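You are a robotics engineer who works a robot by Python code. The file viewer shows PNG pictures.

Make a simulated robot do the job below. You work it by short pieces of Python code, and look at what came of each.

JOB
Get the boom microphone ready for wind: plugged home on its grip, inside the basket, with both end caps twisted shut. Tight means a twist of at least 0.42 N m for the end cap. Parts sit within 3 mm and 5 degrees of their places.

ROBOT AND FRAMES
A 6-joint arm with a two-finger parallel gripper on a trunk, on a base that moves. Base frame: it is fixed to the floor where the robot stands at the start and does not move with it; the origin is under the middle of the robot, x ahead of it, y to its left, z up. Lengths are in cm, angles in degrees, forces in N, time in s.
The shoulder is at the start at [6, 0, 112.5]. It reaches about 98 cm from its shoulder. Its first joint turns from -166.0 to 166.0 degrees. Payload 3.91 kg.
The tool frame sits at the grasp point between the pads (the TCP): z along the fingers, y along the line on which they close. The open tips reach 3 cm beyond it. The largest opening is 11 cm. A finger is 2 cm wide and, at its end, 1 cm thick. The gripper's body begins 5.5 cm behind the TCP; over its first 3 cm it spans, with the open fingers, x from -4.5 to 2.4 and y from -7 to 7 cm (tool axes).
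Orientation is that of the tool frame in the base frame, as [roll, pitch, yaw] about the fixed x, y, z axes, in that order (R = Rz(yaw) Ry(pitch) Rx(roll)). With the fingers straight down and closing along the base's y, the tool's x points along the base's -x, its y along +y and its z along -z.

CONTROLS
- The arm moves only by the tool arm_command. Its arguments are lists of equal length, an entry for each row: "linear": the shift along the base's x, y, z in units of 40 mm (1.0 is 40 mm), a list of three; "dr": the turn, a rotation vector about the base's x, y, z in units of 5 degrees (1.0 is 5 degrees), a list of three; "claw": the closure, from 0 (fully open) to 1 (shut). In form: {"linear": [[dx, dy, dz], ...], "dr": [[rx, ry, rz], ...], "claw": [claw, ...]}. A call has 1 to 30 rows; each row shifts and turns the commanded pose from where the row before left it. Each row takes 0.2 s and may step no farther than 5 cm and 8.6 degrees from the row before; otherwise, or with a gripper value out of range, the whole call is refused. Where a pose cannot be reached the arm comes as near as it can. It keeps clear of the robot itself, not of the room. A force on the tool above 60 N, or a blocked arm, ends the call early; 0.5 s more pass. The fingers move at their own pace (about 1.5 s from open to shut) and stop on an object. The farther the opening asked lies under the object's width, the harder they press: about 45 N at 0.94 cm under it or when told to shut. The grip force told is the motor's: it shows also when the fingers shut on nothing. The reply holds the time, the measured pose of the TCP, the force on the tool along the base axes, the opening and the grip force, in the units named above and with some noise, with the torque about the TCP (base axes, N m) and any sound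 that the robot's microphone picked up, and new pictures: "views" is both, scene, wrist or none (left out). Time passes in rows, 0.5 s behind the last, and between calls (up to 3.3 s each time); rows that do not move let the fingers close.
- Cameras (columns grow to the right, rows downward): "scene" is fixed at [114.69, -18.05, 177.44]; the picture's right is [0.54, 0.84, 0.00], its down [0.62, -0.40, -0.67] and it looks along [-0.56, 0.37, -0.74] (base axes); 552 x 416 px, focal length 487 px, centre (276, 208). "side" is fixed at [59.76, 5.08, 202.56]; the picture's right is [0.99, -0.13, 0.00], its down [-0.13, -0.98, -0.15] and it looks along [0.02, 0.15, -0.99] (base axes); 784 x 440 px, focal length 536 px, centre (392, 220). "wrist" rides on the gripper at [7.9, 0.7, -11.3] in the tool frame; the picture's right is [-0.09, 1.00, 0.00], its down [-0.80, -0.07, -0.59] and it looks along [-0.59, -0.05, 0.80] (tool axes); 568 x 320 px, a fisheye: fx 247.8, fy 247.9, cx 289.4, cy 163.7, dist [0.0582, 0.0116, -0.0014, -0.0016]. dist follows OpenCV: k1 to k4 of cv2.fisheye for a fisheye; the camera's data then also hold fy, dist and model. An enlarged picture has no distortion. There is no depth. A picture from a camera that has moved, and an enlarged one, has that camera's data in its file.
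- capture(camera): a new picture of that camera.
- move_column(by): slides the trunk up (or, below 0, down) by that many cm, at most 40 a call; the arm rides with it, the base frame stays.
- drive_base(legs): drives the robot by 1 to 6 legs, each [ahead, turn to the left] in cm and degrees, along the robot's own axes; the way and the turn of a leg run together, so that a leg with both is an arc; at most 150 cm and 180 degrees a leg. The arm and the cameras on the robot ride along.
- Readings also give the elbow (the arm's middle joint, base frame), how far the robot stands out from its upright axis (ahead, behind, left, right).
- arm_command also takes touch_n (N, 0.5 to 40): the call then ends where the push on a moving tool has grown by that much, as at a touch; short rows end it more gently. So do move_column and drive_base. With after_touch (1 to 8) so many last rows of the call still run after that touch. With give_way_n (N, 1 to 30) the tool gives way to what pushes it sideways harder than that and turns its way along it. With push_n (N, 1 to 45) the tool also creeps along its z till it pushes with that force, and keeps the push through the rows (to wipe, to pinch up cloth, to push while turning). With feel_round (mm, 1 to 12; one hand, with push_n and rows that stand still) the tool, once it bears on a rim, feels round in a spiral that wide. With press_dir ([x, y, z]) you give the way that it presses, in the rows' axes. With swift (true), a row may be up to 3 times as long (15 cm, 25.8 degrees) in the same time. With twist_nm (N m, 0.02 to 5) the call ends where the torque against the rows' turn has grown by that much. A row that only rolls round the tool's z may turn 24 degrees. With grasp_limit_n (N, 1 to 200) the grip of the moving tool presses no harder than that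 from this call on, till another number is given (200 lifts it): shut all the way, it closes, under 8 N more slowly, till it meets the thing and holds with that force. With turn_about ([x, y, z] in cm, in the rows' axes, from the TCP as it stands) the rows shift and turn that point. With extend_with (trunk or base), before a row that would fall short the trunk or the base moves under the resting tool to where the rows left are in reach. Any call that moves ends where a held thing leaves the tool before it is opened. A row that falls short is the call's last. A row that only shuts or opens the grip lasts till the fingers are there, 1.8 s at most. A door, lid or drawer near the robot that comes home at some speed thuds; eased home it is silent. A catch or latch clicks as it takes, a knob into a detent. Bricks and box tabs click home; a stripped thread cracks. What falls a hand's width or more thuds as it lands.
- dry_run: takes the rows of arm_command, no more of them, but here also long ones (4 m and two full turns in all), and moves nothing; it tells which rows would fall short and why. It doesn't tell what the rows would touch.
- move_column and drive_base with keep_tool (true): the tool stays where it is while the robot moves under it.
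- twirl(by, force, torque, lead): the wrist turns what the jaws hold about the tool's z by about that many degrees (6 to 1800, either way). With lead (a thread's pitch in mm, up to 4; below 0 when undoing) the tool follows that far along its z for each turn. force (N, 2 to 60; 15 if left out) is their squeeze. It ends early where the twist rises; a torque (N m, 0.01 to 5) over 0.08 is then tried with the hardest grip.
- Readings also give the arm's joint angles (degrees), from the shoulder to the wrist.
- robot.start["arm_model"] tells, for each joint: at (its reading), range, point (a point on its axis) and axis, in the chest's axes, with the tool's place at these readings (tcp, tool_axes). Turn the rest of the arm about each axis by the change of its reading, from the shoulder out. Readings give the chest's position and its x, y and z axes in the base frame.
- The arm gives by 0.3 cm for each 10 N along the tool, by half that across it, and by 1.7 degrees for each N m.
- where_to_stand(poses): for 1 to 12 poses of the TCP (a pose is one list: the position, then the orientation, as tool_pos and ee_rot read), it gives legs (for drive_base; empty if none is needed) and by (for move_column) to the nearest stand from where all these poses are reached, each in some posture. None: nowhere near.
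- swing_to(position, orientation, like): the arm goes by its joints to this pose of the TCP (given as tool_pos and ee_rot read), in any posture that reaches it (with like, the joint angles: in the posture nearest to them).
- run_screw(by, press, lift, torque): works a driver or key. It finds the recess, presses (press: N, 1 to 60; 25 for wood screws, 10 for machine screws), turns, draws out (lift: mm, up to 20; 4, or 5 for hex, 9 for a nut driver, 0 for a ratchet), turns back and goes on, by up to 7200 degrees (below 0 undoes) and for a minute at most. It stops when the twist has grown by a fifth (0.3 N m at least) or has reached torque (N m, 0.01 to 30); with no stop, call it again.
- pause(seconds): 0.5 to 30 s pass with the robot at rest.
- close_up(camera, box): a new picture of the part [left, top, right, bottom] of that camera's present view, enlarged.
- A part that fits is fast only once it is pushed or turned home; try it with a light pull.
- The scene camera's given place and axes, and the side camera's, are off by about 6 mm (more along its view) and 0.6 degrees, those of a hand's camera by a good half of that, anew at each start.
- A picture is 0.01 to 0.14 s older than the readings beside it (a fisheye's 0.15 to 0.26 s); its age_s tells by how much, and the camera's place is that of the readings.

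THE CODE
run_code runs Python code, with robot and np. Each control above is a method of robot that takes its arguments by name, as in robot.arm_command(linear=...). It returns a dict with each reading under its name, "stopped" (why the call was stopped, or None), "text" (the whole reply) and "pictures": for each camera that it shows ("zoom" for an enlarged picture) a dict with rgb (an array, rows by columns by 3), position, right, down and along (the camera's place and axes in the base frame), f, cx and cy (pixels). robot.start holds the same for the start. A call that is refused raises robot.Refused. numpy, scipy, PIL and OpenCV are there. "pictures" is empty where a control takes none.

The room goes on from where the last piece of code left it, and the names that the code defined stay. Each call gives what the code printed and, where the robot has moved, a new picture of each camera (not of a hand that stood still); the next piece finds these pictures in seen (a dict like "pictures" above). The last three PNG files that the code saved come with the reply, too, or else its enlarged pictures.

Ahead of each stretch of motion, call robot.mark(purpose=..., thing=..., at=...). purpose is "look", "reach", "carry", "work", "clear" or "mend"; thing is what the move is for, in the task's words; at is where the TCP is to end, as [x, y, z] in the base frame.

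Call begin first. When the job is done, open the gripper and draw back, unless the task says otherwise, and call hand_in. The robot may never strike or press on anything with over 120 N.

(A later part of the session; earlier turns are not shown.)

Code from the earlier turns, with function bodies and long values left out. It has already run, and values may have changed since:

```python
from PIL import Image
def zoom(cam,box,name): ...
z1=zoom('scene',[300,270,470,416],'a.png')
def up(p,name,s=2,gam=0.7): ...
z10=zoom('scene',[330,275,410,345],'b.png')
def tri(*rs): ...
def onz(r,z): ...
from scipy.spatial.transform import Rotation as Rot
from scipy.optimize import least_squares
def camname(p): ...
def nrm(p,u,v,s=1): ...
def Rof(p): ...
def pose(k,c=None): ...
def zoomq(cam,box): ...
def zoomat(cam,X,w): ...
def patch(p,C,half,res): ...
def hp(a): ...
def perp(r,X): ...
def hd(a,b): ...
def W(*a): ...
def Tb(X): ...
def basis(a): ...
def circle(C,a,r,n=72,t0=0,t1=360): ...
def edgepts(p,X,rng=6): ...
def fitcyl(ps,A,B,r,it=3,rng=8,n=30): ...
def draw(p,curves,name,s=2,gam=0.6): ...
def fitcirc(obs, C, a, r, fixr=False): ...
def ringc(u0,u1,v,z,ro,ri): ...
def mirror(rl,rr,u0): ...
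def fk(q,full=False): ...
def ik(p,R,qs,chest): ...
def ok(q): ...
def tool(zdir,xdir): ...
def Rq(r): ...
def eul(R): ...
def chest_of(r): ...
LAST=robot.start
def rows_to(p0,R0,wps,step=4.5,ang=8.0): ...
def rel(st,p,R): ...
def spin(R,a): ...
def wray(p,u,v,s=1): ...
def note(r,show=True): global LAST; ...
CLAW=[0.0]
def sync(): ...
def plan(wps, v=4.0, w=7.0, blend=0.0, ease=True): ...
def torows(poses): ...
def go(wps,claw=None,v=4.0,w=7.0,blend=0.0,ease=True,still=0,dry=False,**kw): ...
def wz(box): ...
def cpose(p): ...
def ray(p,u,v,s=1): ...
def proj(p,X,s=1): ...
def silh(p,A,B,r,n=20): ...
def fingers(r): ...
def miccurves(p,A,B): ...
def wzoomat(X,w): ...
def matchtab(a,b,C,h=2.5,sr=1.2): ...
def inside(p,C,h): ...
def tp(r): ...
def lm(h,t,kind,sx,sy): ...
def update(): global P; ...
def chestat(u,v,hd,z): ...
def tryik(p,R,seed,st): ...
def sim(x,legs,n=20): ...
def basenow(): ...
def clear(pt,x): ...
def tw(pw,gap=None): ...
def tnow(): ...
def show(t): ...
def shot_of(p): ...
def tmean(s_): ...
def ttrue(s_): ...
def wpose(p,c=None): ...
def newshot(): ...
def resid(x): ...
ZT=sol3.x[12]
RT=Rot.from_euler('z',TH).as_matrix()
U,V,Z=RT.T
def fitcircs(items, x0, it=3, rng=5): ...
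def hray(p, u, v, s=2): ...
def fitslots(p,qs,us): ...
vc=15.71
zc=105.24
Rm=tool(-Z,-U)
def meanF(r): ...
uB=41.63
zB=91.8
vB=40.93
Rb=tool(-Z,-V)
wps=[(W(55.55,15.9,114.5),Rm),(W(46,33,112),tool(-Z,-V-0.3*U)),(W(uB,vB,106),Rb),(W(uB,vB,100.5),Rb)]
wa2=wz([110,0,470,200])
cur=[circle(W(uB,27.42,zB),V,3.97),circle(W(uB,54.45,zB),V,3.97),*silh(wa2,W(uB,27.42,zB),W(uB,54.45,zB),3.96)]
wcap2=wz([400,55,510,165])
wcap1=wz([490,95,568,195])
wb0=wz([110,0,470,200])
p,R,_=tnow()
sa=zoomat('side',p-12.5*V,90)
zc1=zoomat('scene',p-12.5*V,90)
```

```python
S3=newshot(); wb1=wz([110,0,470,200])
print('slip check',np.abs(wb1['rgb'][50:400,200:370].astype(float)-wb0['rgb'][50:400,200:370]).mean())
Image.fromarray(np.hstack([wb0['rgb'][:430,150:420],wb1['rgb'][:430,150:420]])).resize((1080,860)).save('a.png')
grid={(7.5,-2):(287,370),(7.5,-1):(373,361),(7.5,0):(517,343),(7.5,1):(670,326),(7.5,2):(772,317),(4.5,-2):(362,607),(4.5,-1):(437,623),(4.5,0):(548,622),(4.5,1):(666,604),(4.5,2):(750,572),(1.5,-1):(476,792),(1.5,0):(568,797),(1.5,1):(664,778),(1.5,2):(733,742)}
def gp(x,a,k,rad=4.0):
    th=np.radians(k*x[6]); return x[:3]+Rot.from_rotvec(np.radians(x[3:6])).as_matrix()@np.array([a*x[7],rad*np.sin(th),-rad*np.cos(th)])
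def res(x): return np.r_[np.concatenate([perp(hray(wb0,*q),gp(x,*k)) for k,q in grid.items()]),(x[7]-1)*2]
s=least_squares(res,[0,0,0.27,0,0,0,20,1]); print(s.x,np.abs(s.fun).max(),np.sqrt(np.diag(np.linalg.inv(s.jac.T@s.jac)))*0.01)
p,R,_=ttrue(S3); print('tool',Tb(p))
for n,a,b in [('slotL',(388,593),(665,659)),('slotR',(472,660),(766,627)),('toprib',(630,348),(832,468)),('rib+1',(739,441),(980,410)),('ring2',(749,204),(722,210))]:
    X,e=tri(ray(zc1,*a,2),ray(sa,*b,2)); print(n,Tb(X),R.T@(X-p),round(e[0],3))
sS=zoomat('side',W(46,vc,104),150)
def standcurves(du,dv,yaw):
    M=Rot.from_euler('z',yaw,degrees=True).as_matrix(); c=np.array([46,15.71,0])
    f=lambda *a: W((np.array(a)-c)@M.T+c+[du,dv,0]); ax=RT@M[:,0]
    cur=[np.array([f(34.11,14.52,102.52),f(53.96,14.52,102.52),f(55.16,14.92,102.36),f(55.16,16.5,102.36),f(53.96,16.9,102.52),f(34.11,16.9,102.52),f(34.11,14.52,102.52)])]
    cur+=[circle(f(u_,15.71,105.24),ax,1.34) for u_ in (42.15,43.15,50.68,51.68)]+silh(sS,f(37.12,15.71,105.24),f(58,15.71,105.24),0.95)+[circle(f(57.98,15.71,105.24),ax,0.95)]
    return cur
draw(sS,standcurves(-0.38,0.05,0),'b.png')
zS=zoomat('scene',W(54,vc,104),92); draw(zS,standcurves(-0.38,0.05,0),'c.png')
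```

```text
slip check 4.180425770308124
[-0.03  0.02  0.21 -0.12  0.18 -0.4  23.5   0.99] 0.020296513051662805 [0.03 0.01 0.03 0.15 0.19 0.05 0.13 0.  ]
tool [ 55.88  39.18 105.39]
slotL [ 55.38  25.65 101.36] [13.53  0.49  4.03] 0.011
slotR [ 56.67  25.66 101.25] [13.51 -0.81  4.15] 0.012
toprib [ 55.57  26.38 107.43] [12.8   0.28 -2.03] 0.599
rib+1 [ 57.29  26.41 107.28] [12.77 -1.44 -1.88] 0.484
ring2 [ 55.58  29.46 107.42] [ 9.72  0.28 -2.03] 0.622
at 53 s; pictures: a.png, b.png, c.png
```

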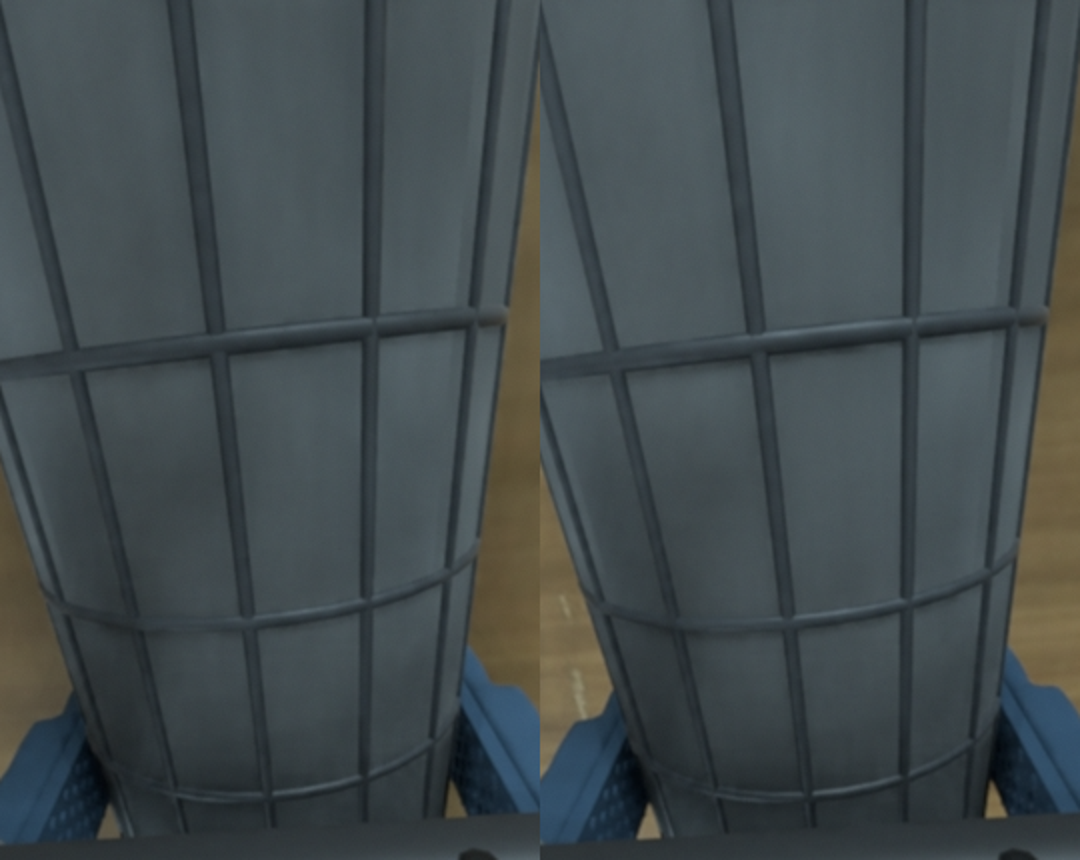

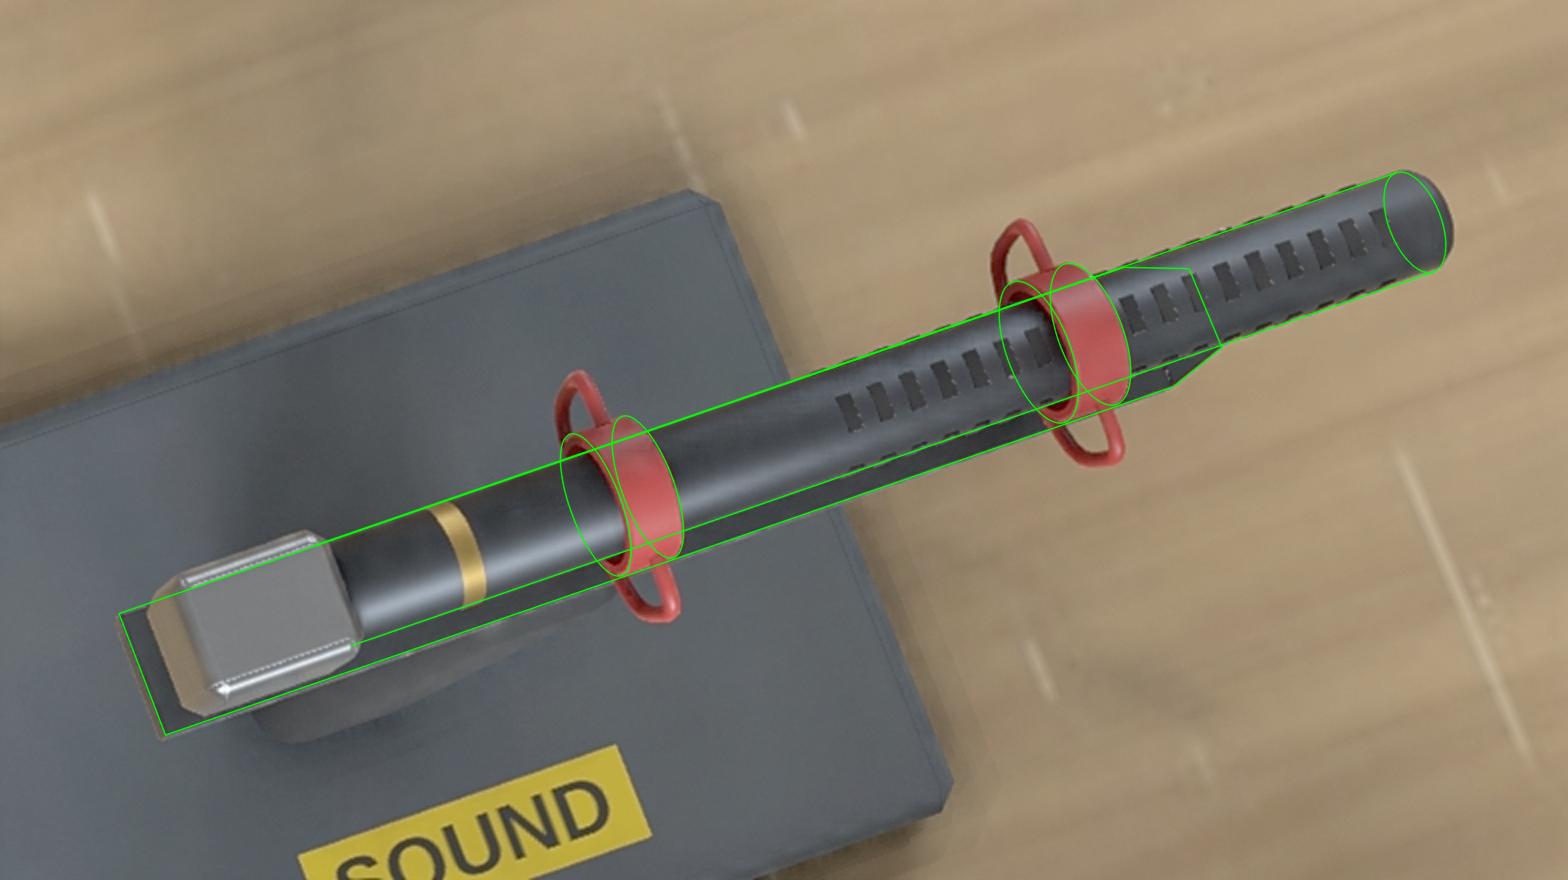

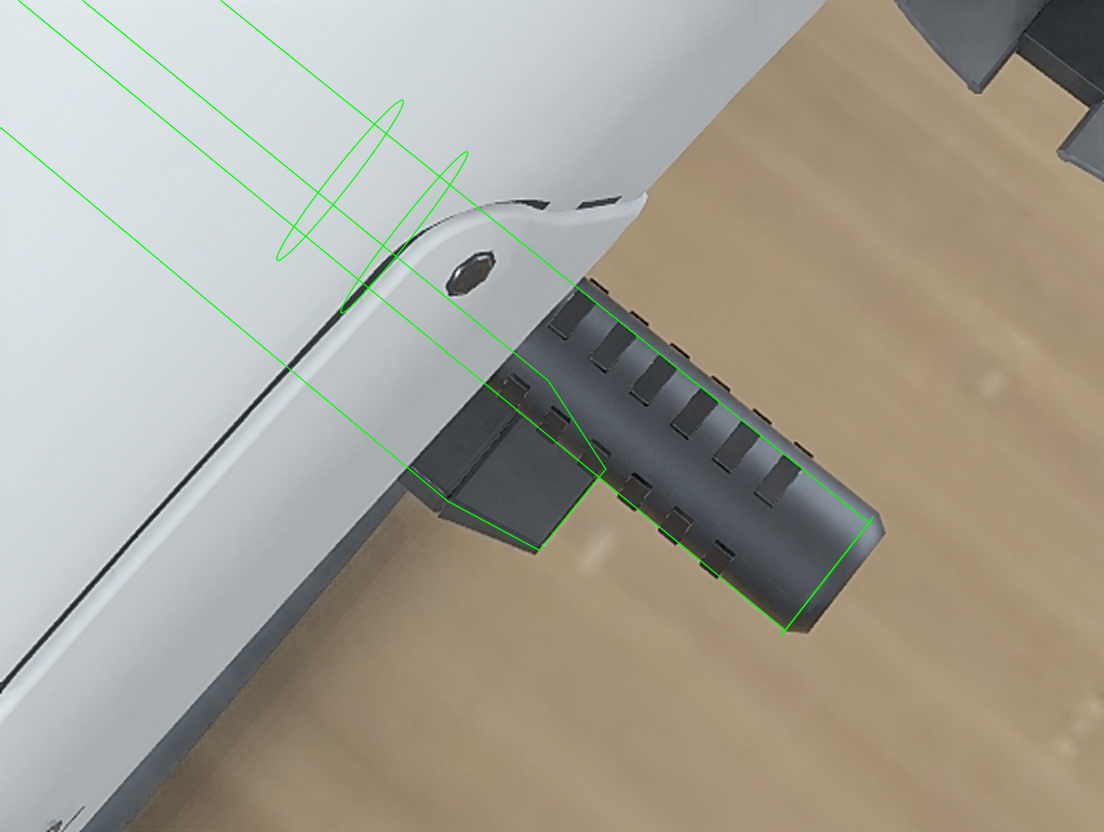

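```python
vS=15.76
Rk=spin(tool(-Z,U),0.45)
Rz=lambda a: Rot.from_euler('z',a,degrees=True).as_matrix()
wps=[(W(67,34,105.8),Rz(45)@Rb),(W(74.5,24,105.7),Rk),(W(74.3,15.65,105.6),Rk),(W(72.0,15.65,105.6),Rk)]
ps=go(wps,v=3.0,blend=0.9,dry=True)
def mind(p,R):
    a=p+np.linspace(-13.5,13.5,55)[:,None]*R[:,0]; m=np.array([W(u_,vS,105.3) for u_ in np.linspace(35,57.9,47)])
    return np.linalg.norm(a[:,None]-m[None],axis=2).min()
print([ (round(mind(*q),1), np.round(Tb(q[0]-13.5*q[1][:,0])[:2],1).tolist()) for q in ps])
r=go(wps,v=3.0,blend=0.9,still=2)
show(tnow()); S4=newshot(); p,R,_=ttrue(S4)
sa=zoomat('side',W(58.5,vS,104),90); up(sa,'b.png',2,0.5)
uR=Tb(p)[0]-13.5
draw(sa,[circle(W(uR,vS,105.24),U,3.97),np.array([W(uR+3,vS-.65,101.38),W(uR,vS-.65,101.38),W(uR,vS+.65,101.38),W(uR+3,vS+.65,101.38)])],'a.png',2,0.5)
```

```text
18 rows: every row is in reach
[(np.float64(9.4), [56.0, 52.1]), (np.float64(9.2), [56.1, 51.4]), (np.float64(10.2), [56.2, 50.3]), (np.float64(12.1), [56.3, 49.0]), (np.float64(14.5), [56.6, 47.5]), (np.float64(17.0), [56.9, 45.8]), (np.float64(18.8), [57.3, 43.9]), (np.float64(19.5), [57.5, 41.4]), (np.float64(19.1), [57.7, 38.6]), (np.float64(17.9), [58.1, 35.6]), (np.float64(16.1), [58.6, 32.5]), (np.float64(13.6), [59.4, 29.4]), (np.float64(10.7), [60.2, 26.2]), (np.float64(7.9), [60.8, 23.1]), (np.float64(5.3), [60.9, 20.1]), (np.float64(3.2), [60.6, 17.4]), (np.float64(1.9), [59.8, 15.8]), (np.float64(0.7), [58.5, 15.8])]
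t 57.2 stop None | T [ 72.01  15.72 105.47] x [1.0, -0.015, 0.0] z [0.0, 0.002, -1.0] 
  F [ 0.55 -0.31 -1.8 ] M [-0.01  0.01 -0.02] gap 7.94 grip 29.3 q [33.5, 22.7, 0.0, 121.3, 0.0, 35.9, -119.7] chest z 118.36
  > mean force: [-0.63, -0.19, -1.33]
  > joints allow a turn about the tool's z of: [290.0, -50.0]
  cam-derived T [ 71.82  15.67 105.41] x [0.9999, -0.0145, 0.0002] z [0.0002, 0.0006, -1.0]
at 57 s; pictures: scene, wrist, side, b.png, a.png
```

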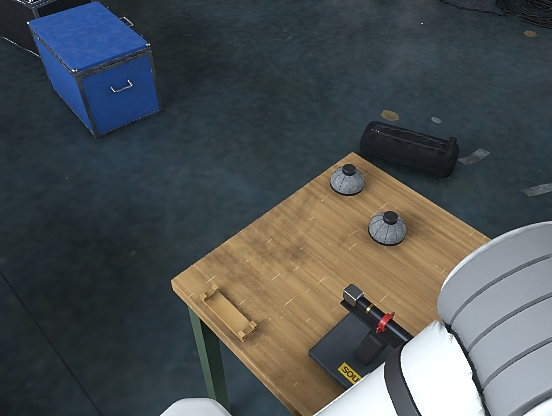

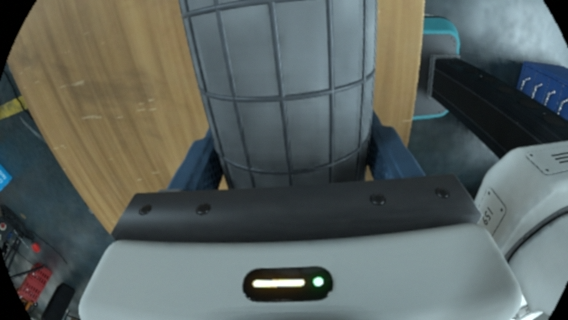

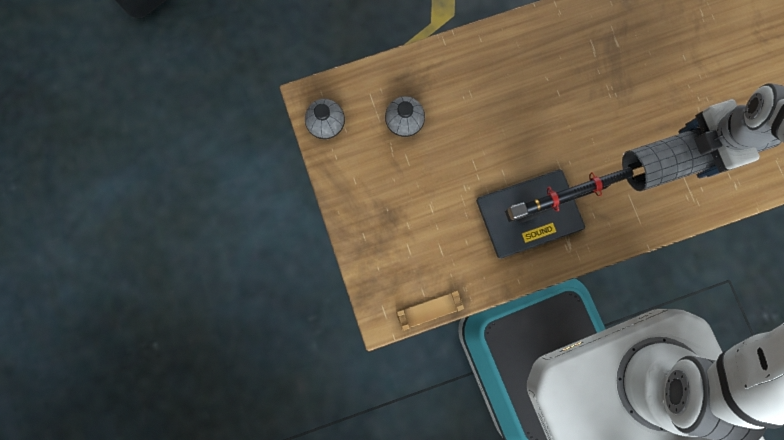

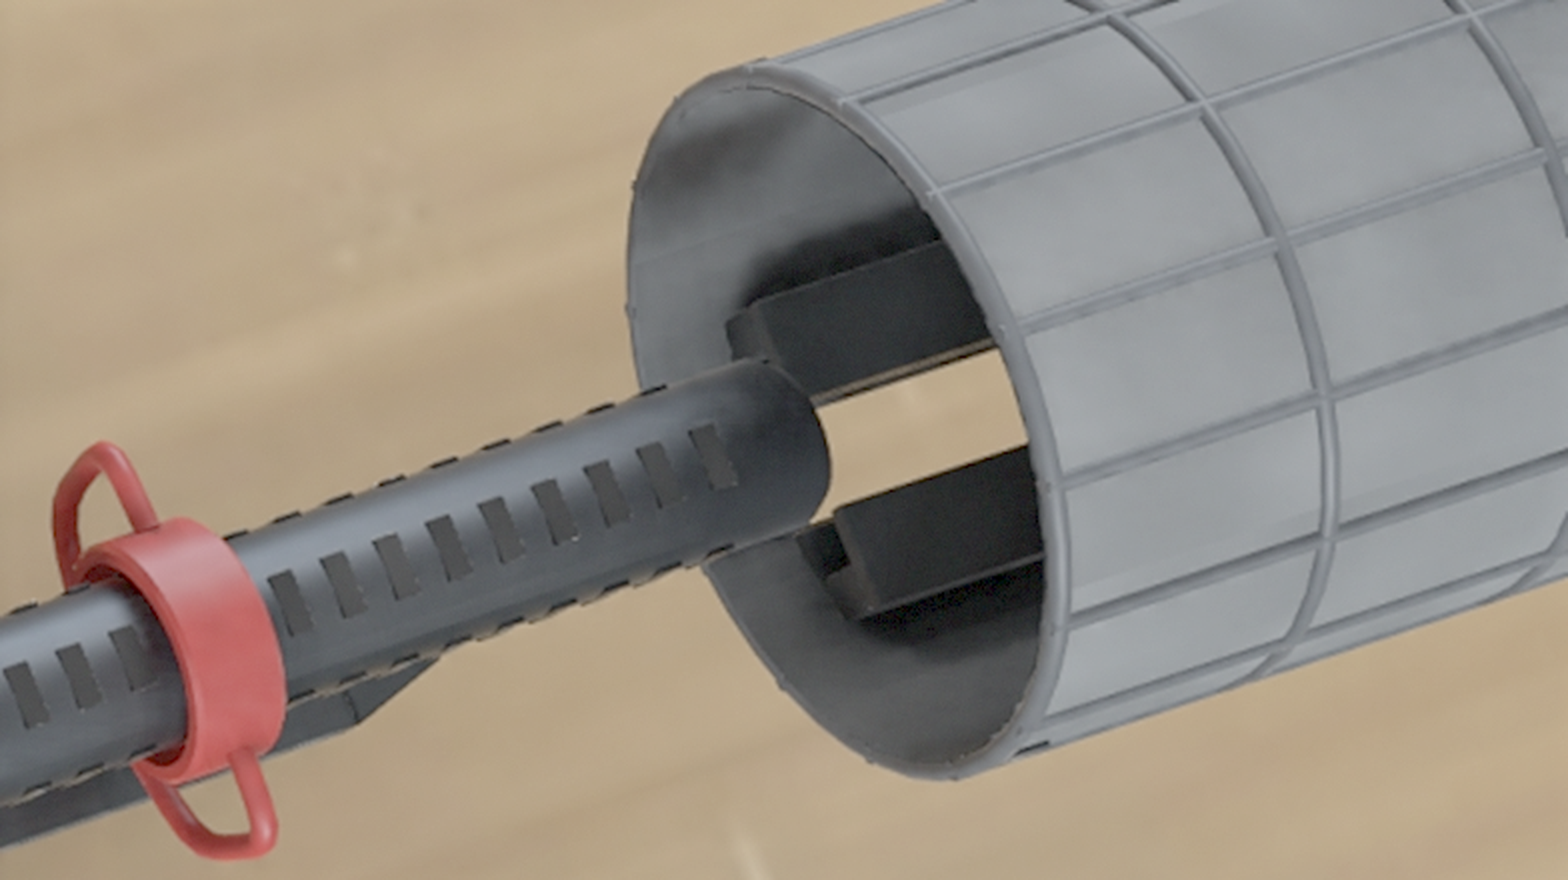

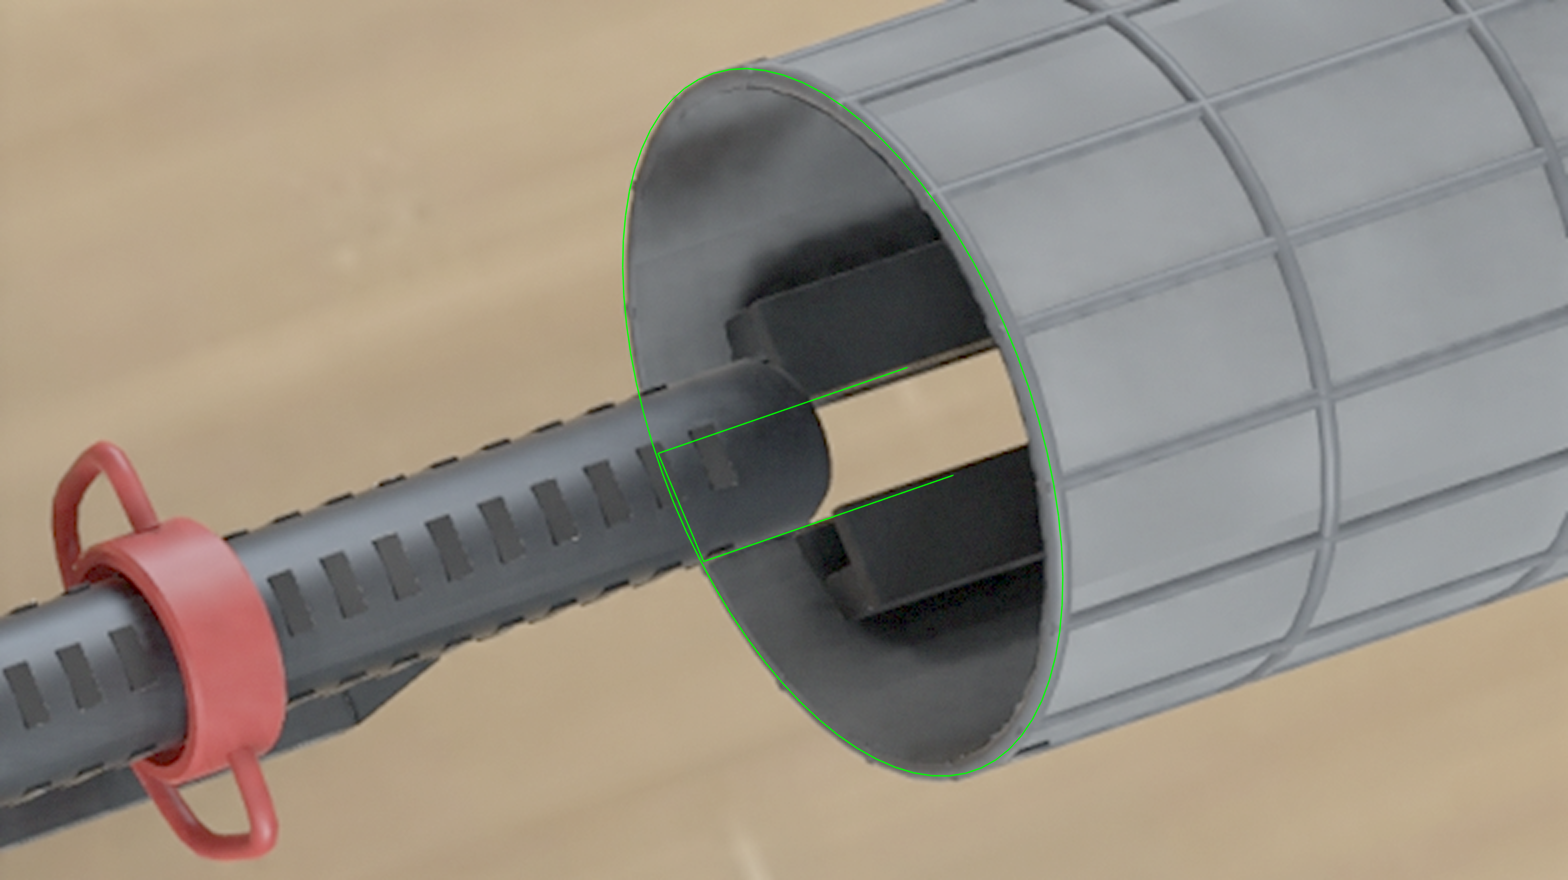

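```python
sb=zoomat('side',W(66,vS,105),150)
top=ZT
for q in [(1003,328),(1280,243),(1548,153)]: print(Tb(onz(ray(sa,*q,2),105.24+4.0)))
draw(sb,[np.array([W(58,vS,109.24),W(72,vS,109.24)]),*silh(sb,W(uR,vS,105.24),W(uR+14,vS,105.24),3.98)],'a.png',2,0.55)
wb2=wz([110,0,470,200]); print('slip check',np.abs(wb2['rgb'][50:400,200:370].astype(float)-wb0['rgb'][50:400,200:370]).mean())
Image.fromarray(np.hstack([wb0['rgb'][:430,150:420],wb2['rgb'][:430,150:420]])).resize((1080,860)).save('b.png')
```

```text
[ 58.37  15.8  109.24]
[ 61.41  15.7  109.24]
[ 64.4   15.68 109.24]
slip check 24.16319887955182
at 57 s; pictures: a.png, b.png
```

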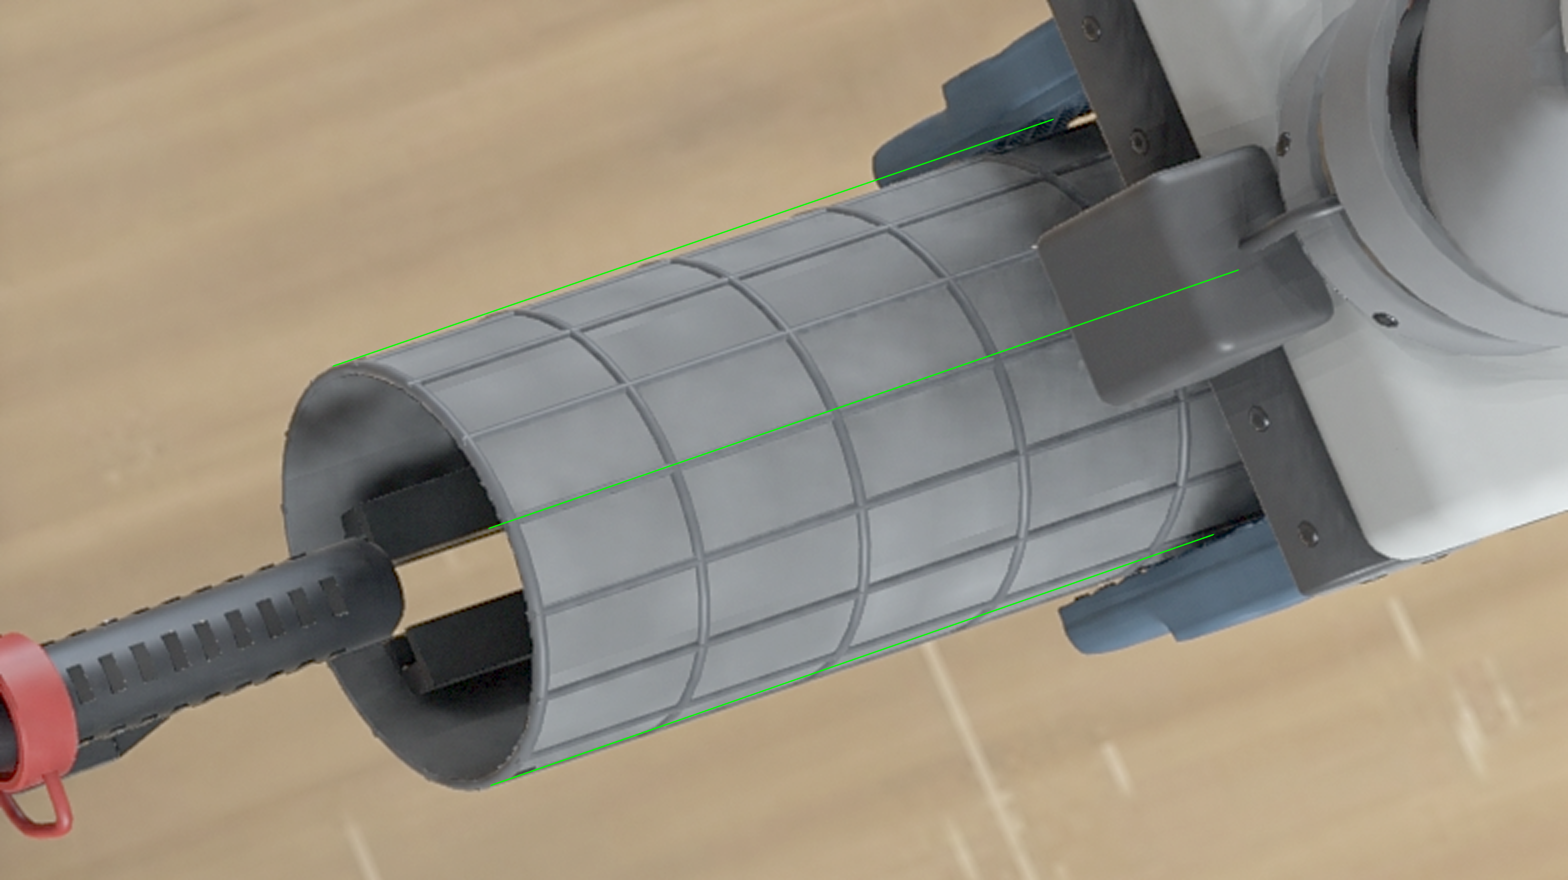

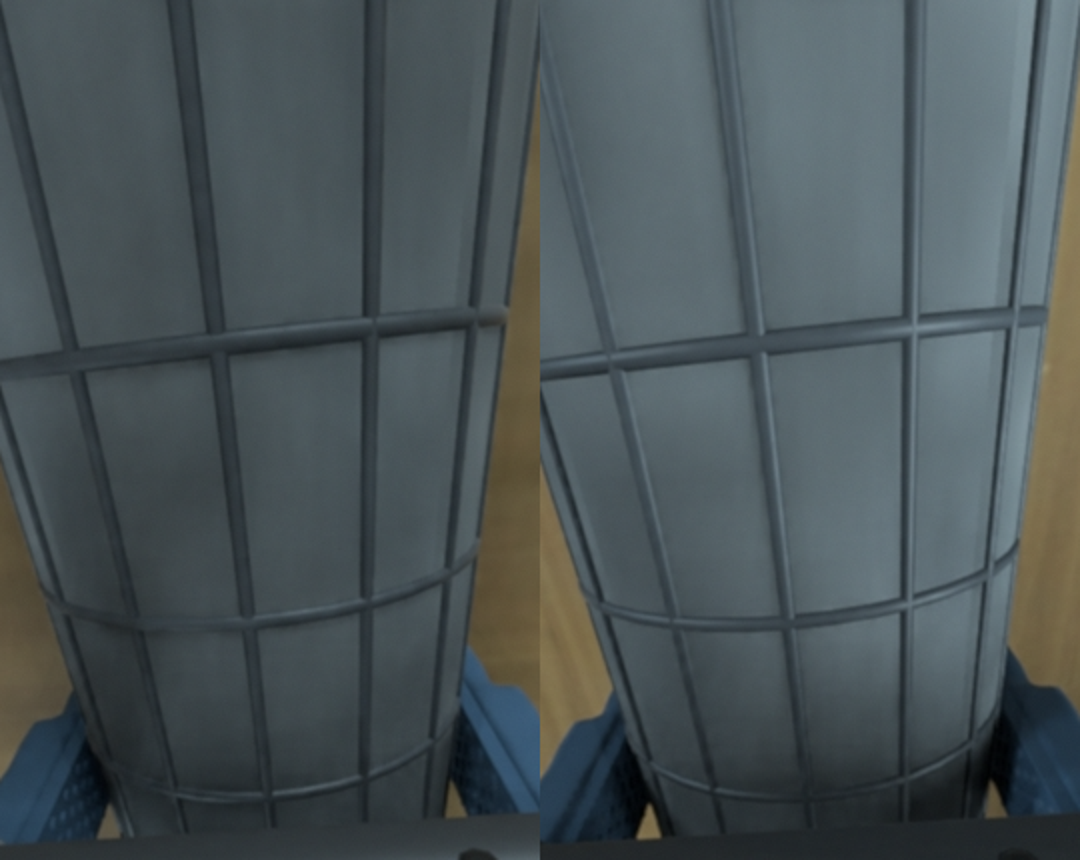

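```python
Rk=spin(tool(-Z,U),-0.05)
robot.mark(purpose='work',thing='basket onto the grip rail',at=W(46,vS,105.55).tolist())
r=go([(W(70,15.79,105.6),Rk),(W(67.8,15.79,105.6),Rk),(W(64.3,15.79,105.6),Rk)],v=0.42,ease=False,still=3,touch_n=5)
print(meanF(r)); show(tnow()); u_=Tb(LAST['tool_pos'])[0]
sb=zoomat('side',W(u_-9,vS,105),150)
draw(sb,[np.array([W(u_-13.5,vS,109.24),W(u_,vS,109.24)]),*silh(sb,W(u_-13.5,vS,105.24),W(u_,vS,105.24),3.98),circle(W(u_-13.5,vS,105.24),U,3.97)],'a.png',2,0.5)
```

```text
t 61.7 stop None | T [ 64.11  15.92 105.46] x [1.0, 0.002, 0.0] z [-0.0, 0.0, -1.0] 
  F [-0.35 -0.24 -1.3 ] M [ 0.03  0.   -0.04] gap 7.93 grip 30.1 q [23.9, 19.7, 0.0, 126.8, 0.1, 33.5, -111.2] chest z 118.36
  > mean force: [0.01, -0.11, -0.98]
  > joints allow a turn about the tool's z of: [280.0, -60.0]
[-0.01 -0.11 -0.98]
  cam-derived T [ 63.94  15.99 105.31] x [1.0, 0.0025, 0.001] z [0.001, -0.0009, -1.0]
at 62 s; pictures: scene, wrist, side, a.png
```

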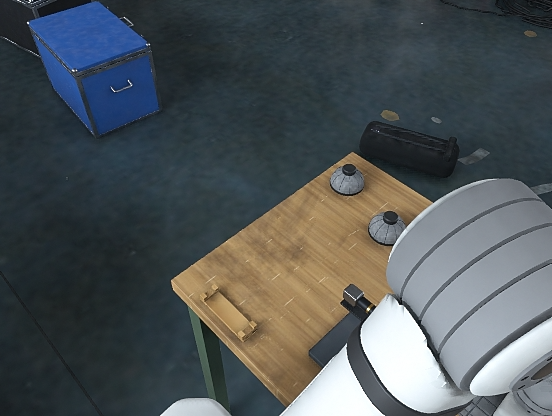

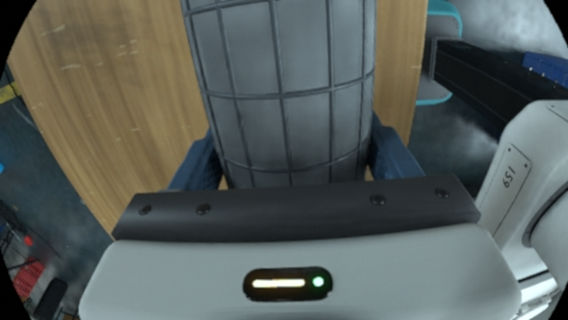

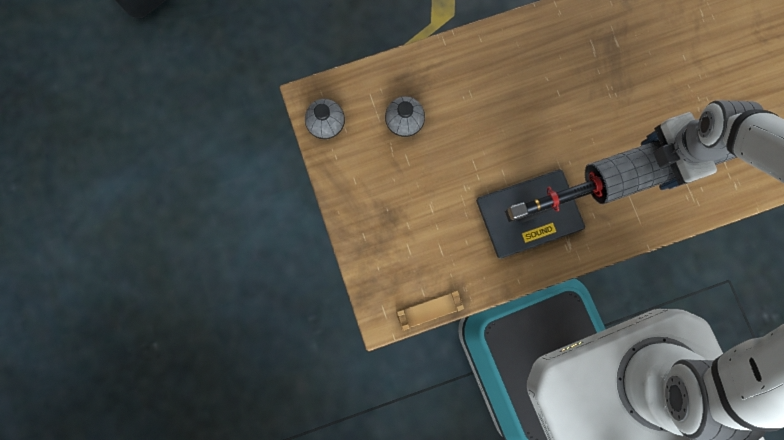

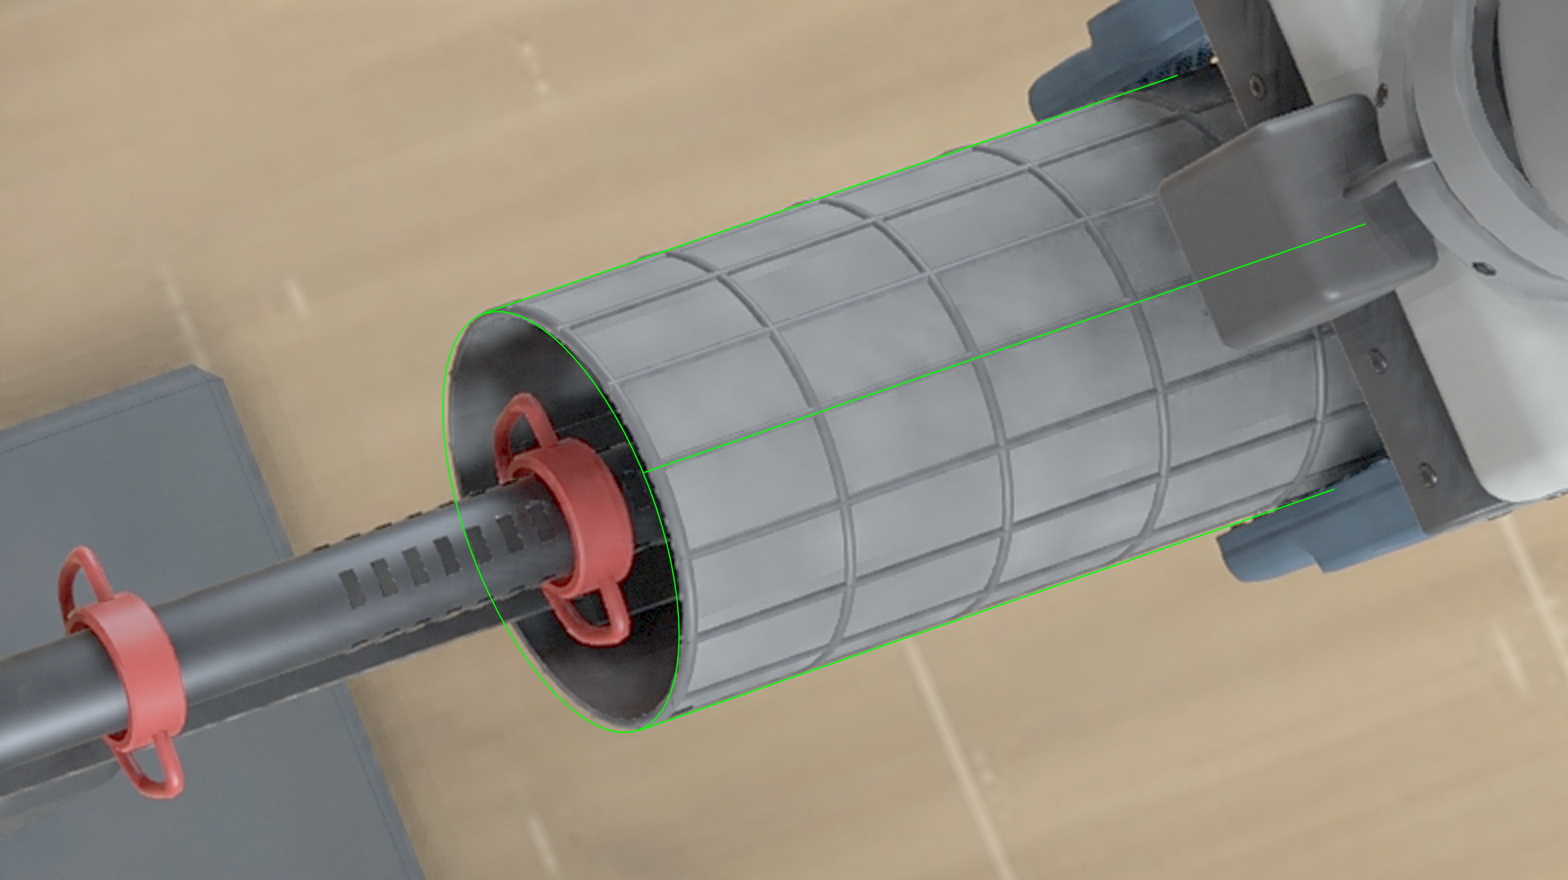

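```python
sa=zoomat('side',W(51.5,vS-0.5,102.5),60); up(sa,'a.png',2,0.35)
r=go([(W(55,15.76,105.62),Rk)],v=0.5,ease=False,still=3,touch_n=6)
print(meanF(r)); show(tnow()); u_=Tb(LAST['tool_pos'])[0]
sb=zoomat('side',W(u_-9,vS,105),150)
draw(sb,[np.array([W(u_-13.5,vS,109.24),W(u_,vS,109.24)]),*silh(sb,W(u_-13.5,vS,105.24),W(u_,vS,105.24),3.98),circle(W(u_-13.5,vS,105.24),U,3.97)]+standcurves(-0.38,0.05,0)[:1],'b.png',2,0.5)
```

```text
t 64.7 stop stopped in row 13: the force on the tool changed by as much as was asked; the commanded pose now lies on the row's line, as far along as the tool got | T [ 59.13  15.92 105.52] x [1.0, 0.002, 0.003] z [0.003, 0.002, -1.0] 
  F [-1.61 -0.39  0.9 ] M [ 0.11 -0.01 -0.04] gap 7.94 grip 29.9 q [16.9, 17.9, 0.0, 129.6, -0.1, 32.3, -104.0] chest z 118.36
  > joints allow a turn about the tool's z of: [270.0, -70.0]
  > stopped in row 13: the force on the tool changed by as much as was asked; the commanded pose now lies on the row's line, as far along as the tool got
None
  cam-derived T [ 59.07  15.72 105.45] x [1.0, 0.0002, 0.0013] z [0.0013, 0.0022, -1.0]
at 65 s; pictures: scene, wrist, side, a.png, b.png
```

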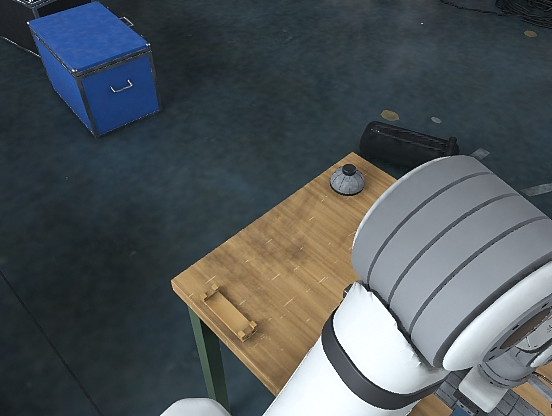

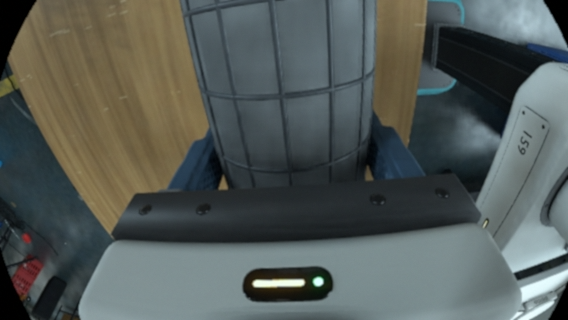

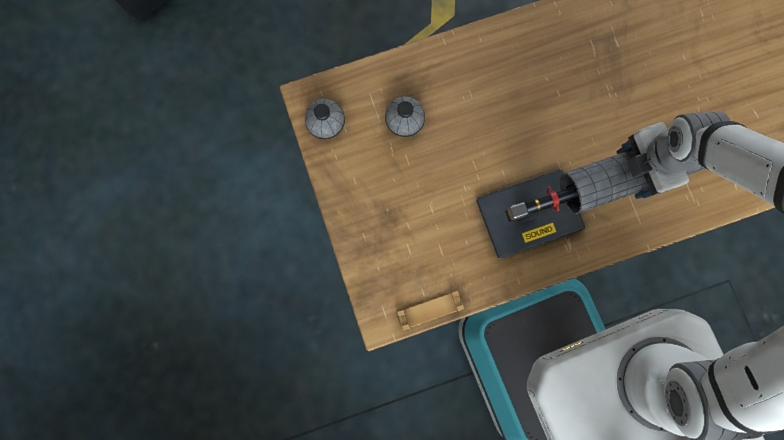

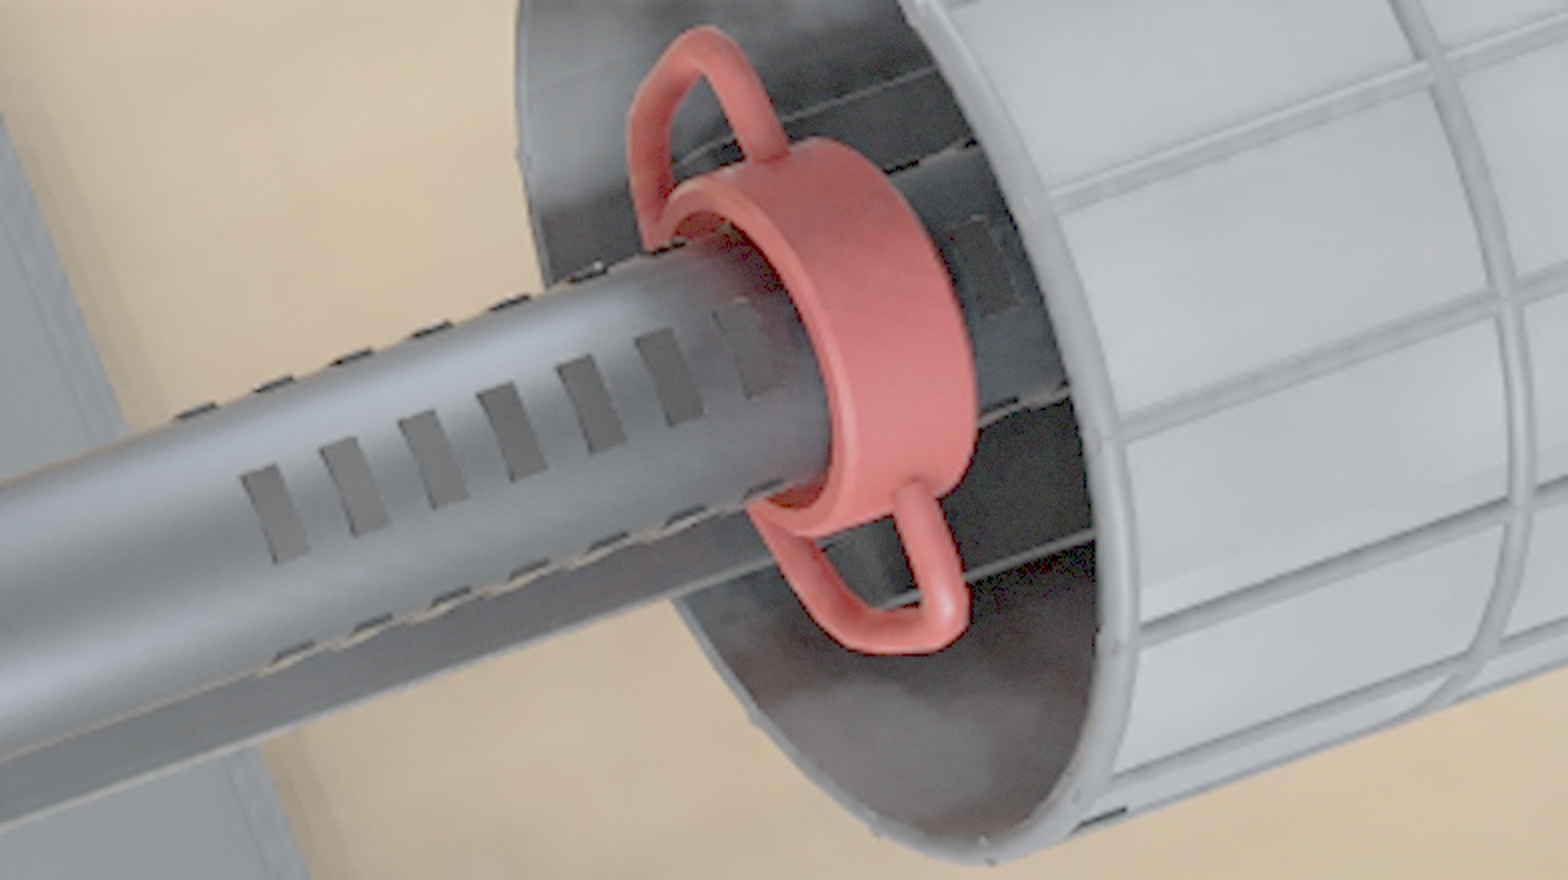

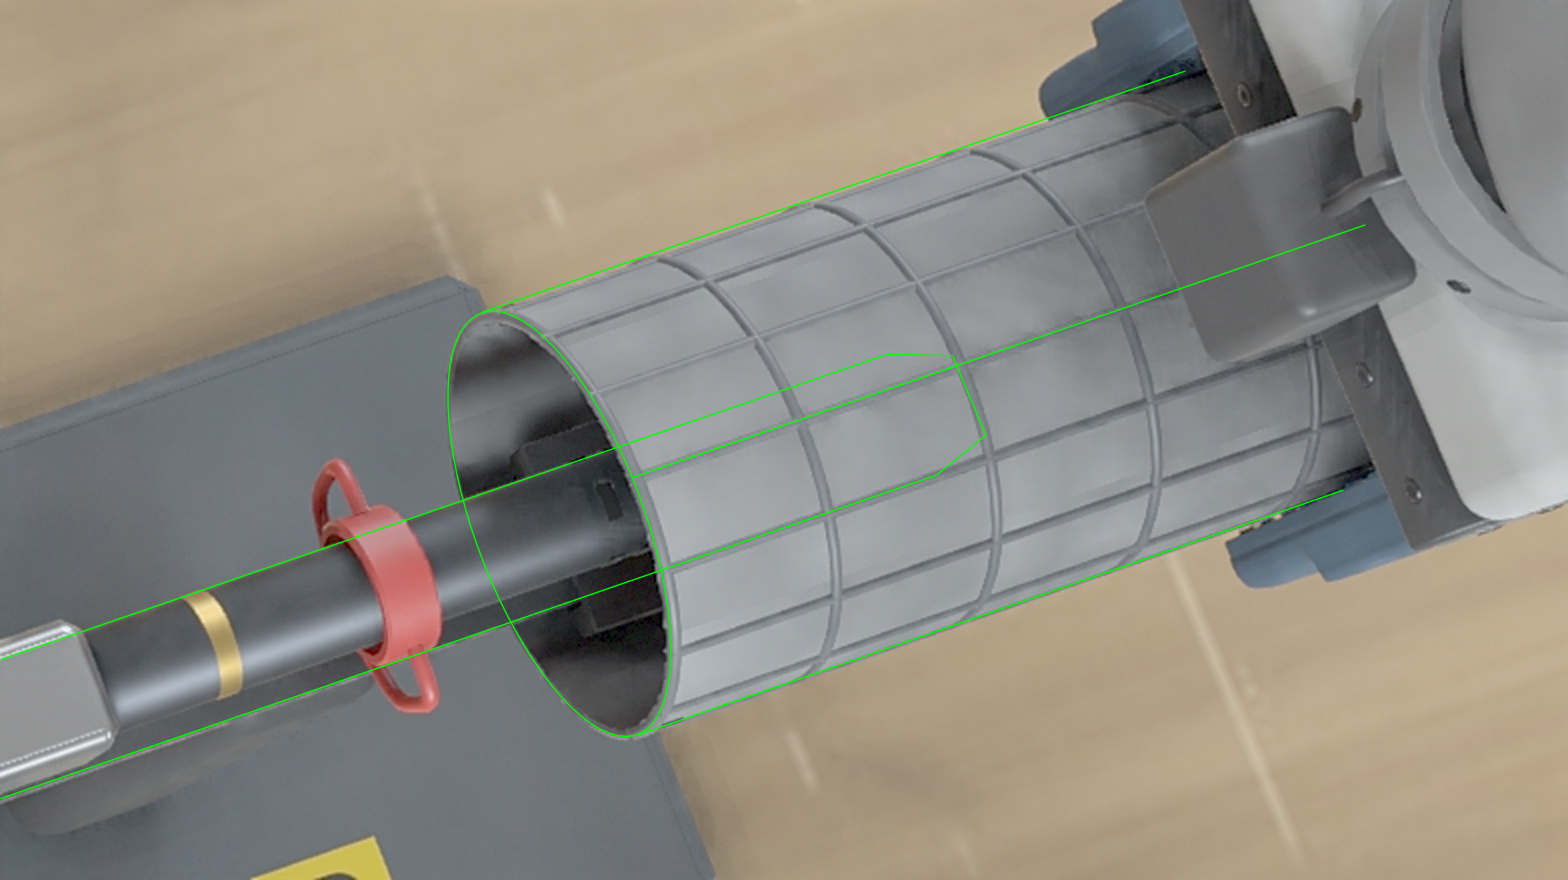

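```python
def onv(r,v): o,d=r; return Tb(o+d*(v-Tb(o)[1])/(d@V))
for q in [(595,690),(770,822),(585,672)]: print(q,onv(ray(z10,*q,2),15.1),onv(ray(z10,*q,2),14.5))
print(onv(ray(z1,287,212),15.1),onv(ray(z1,243,176),15.1))
im=z1['rgb'][130:300,170:340]; Image.fromarray((255*(im/255.)**0.4).astype(np.uint8)).resize((1020,1020),Image.LANCZOS).save('a.png')
r=note(robot.pause(seconds=0.6)); print(meanF(r))
wb3=wz([110,0,470,200])
Image.fromarray(np.hstack([wb2['rgb'][:430,150:420],wb3['rgb'][:430,150:420]])).resize((1080,860)).save('b.png')
```

```text
(595, 690) [ 41.18  15.1  100.69] [ 41.42  14.5  101.81]
(770, 822) [ 44.28  15.1  101.03] [ 44.47  14.5  102.16]
(585, 672) [ 40.94  15.1  100.91] [ 41.19  14.5  102.04]
[ 44.38  15.1  101.09] [ 41.07  15.1  101.  ]
t 65.3 stop None | T [ 59.13  15.92 105.52] x [1.0, 0.002, 0.003] z [0.003, 0.002, -1.0] 
  F [-2.06 -0.61  1.  ] M [ 0.07 -0.   -0.04] gap 7.93 grip 29.6 q [16.9, 17.9, 0.0, 129.6, -0.1, 32.3, -104.0] chest z 118.36
  > mean force: [-2.37, 0.17, 1.05]
[-2.29  0.63  1.05]
at 65 s; pictures: scene, wrist, side, a.png, b.png
```

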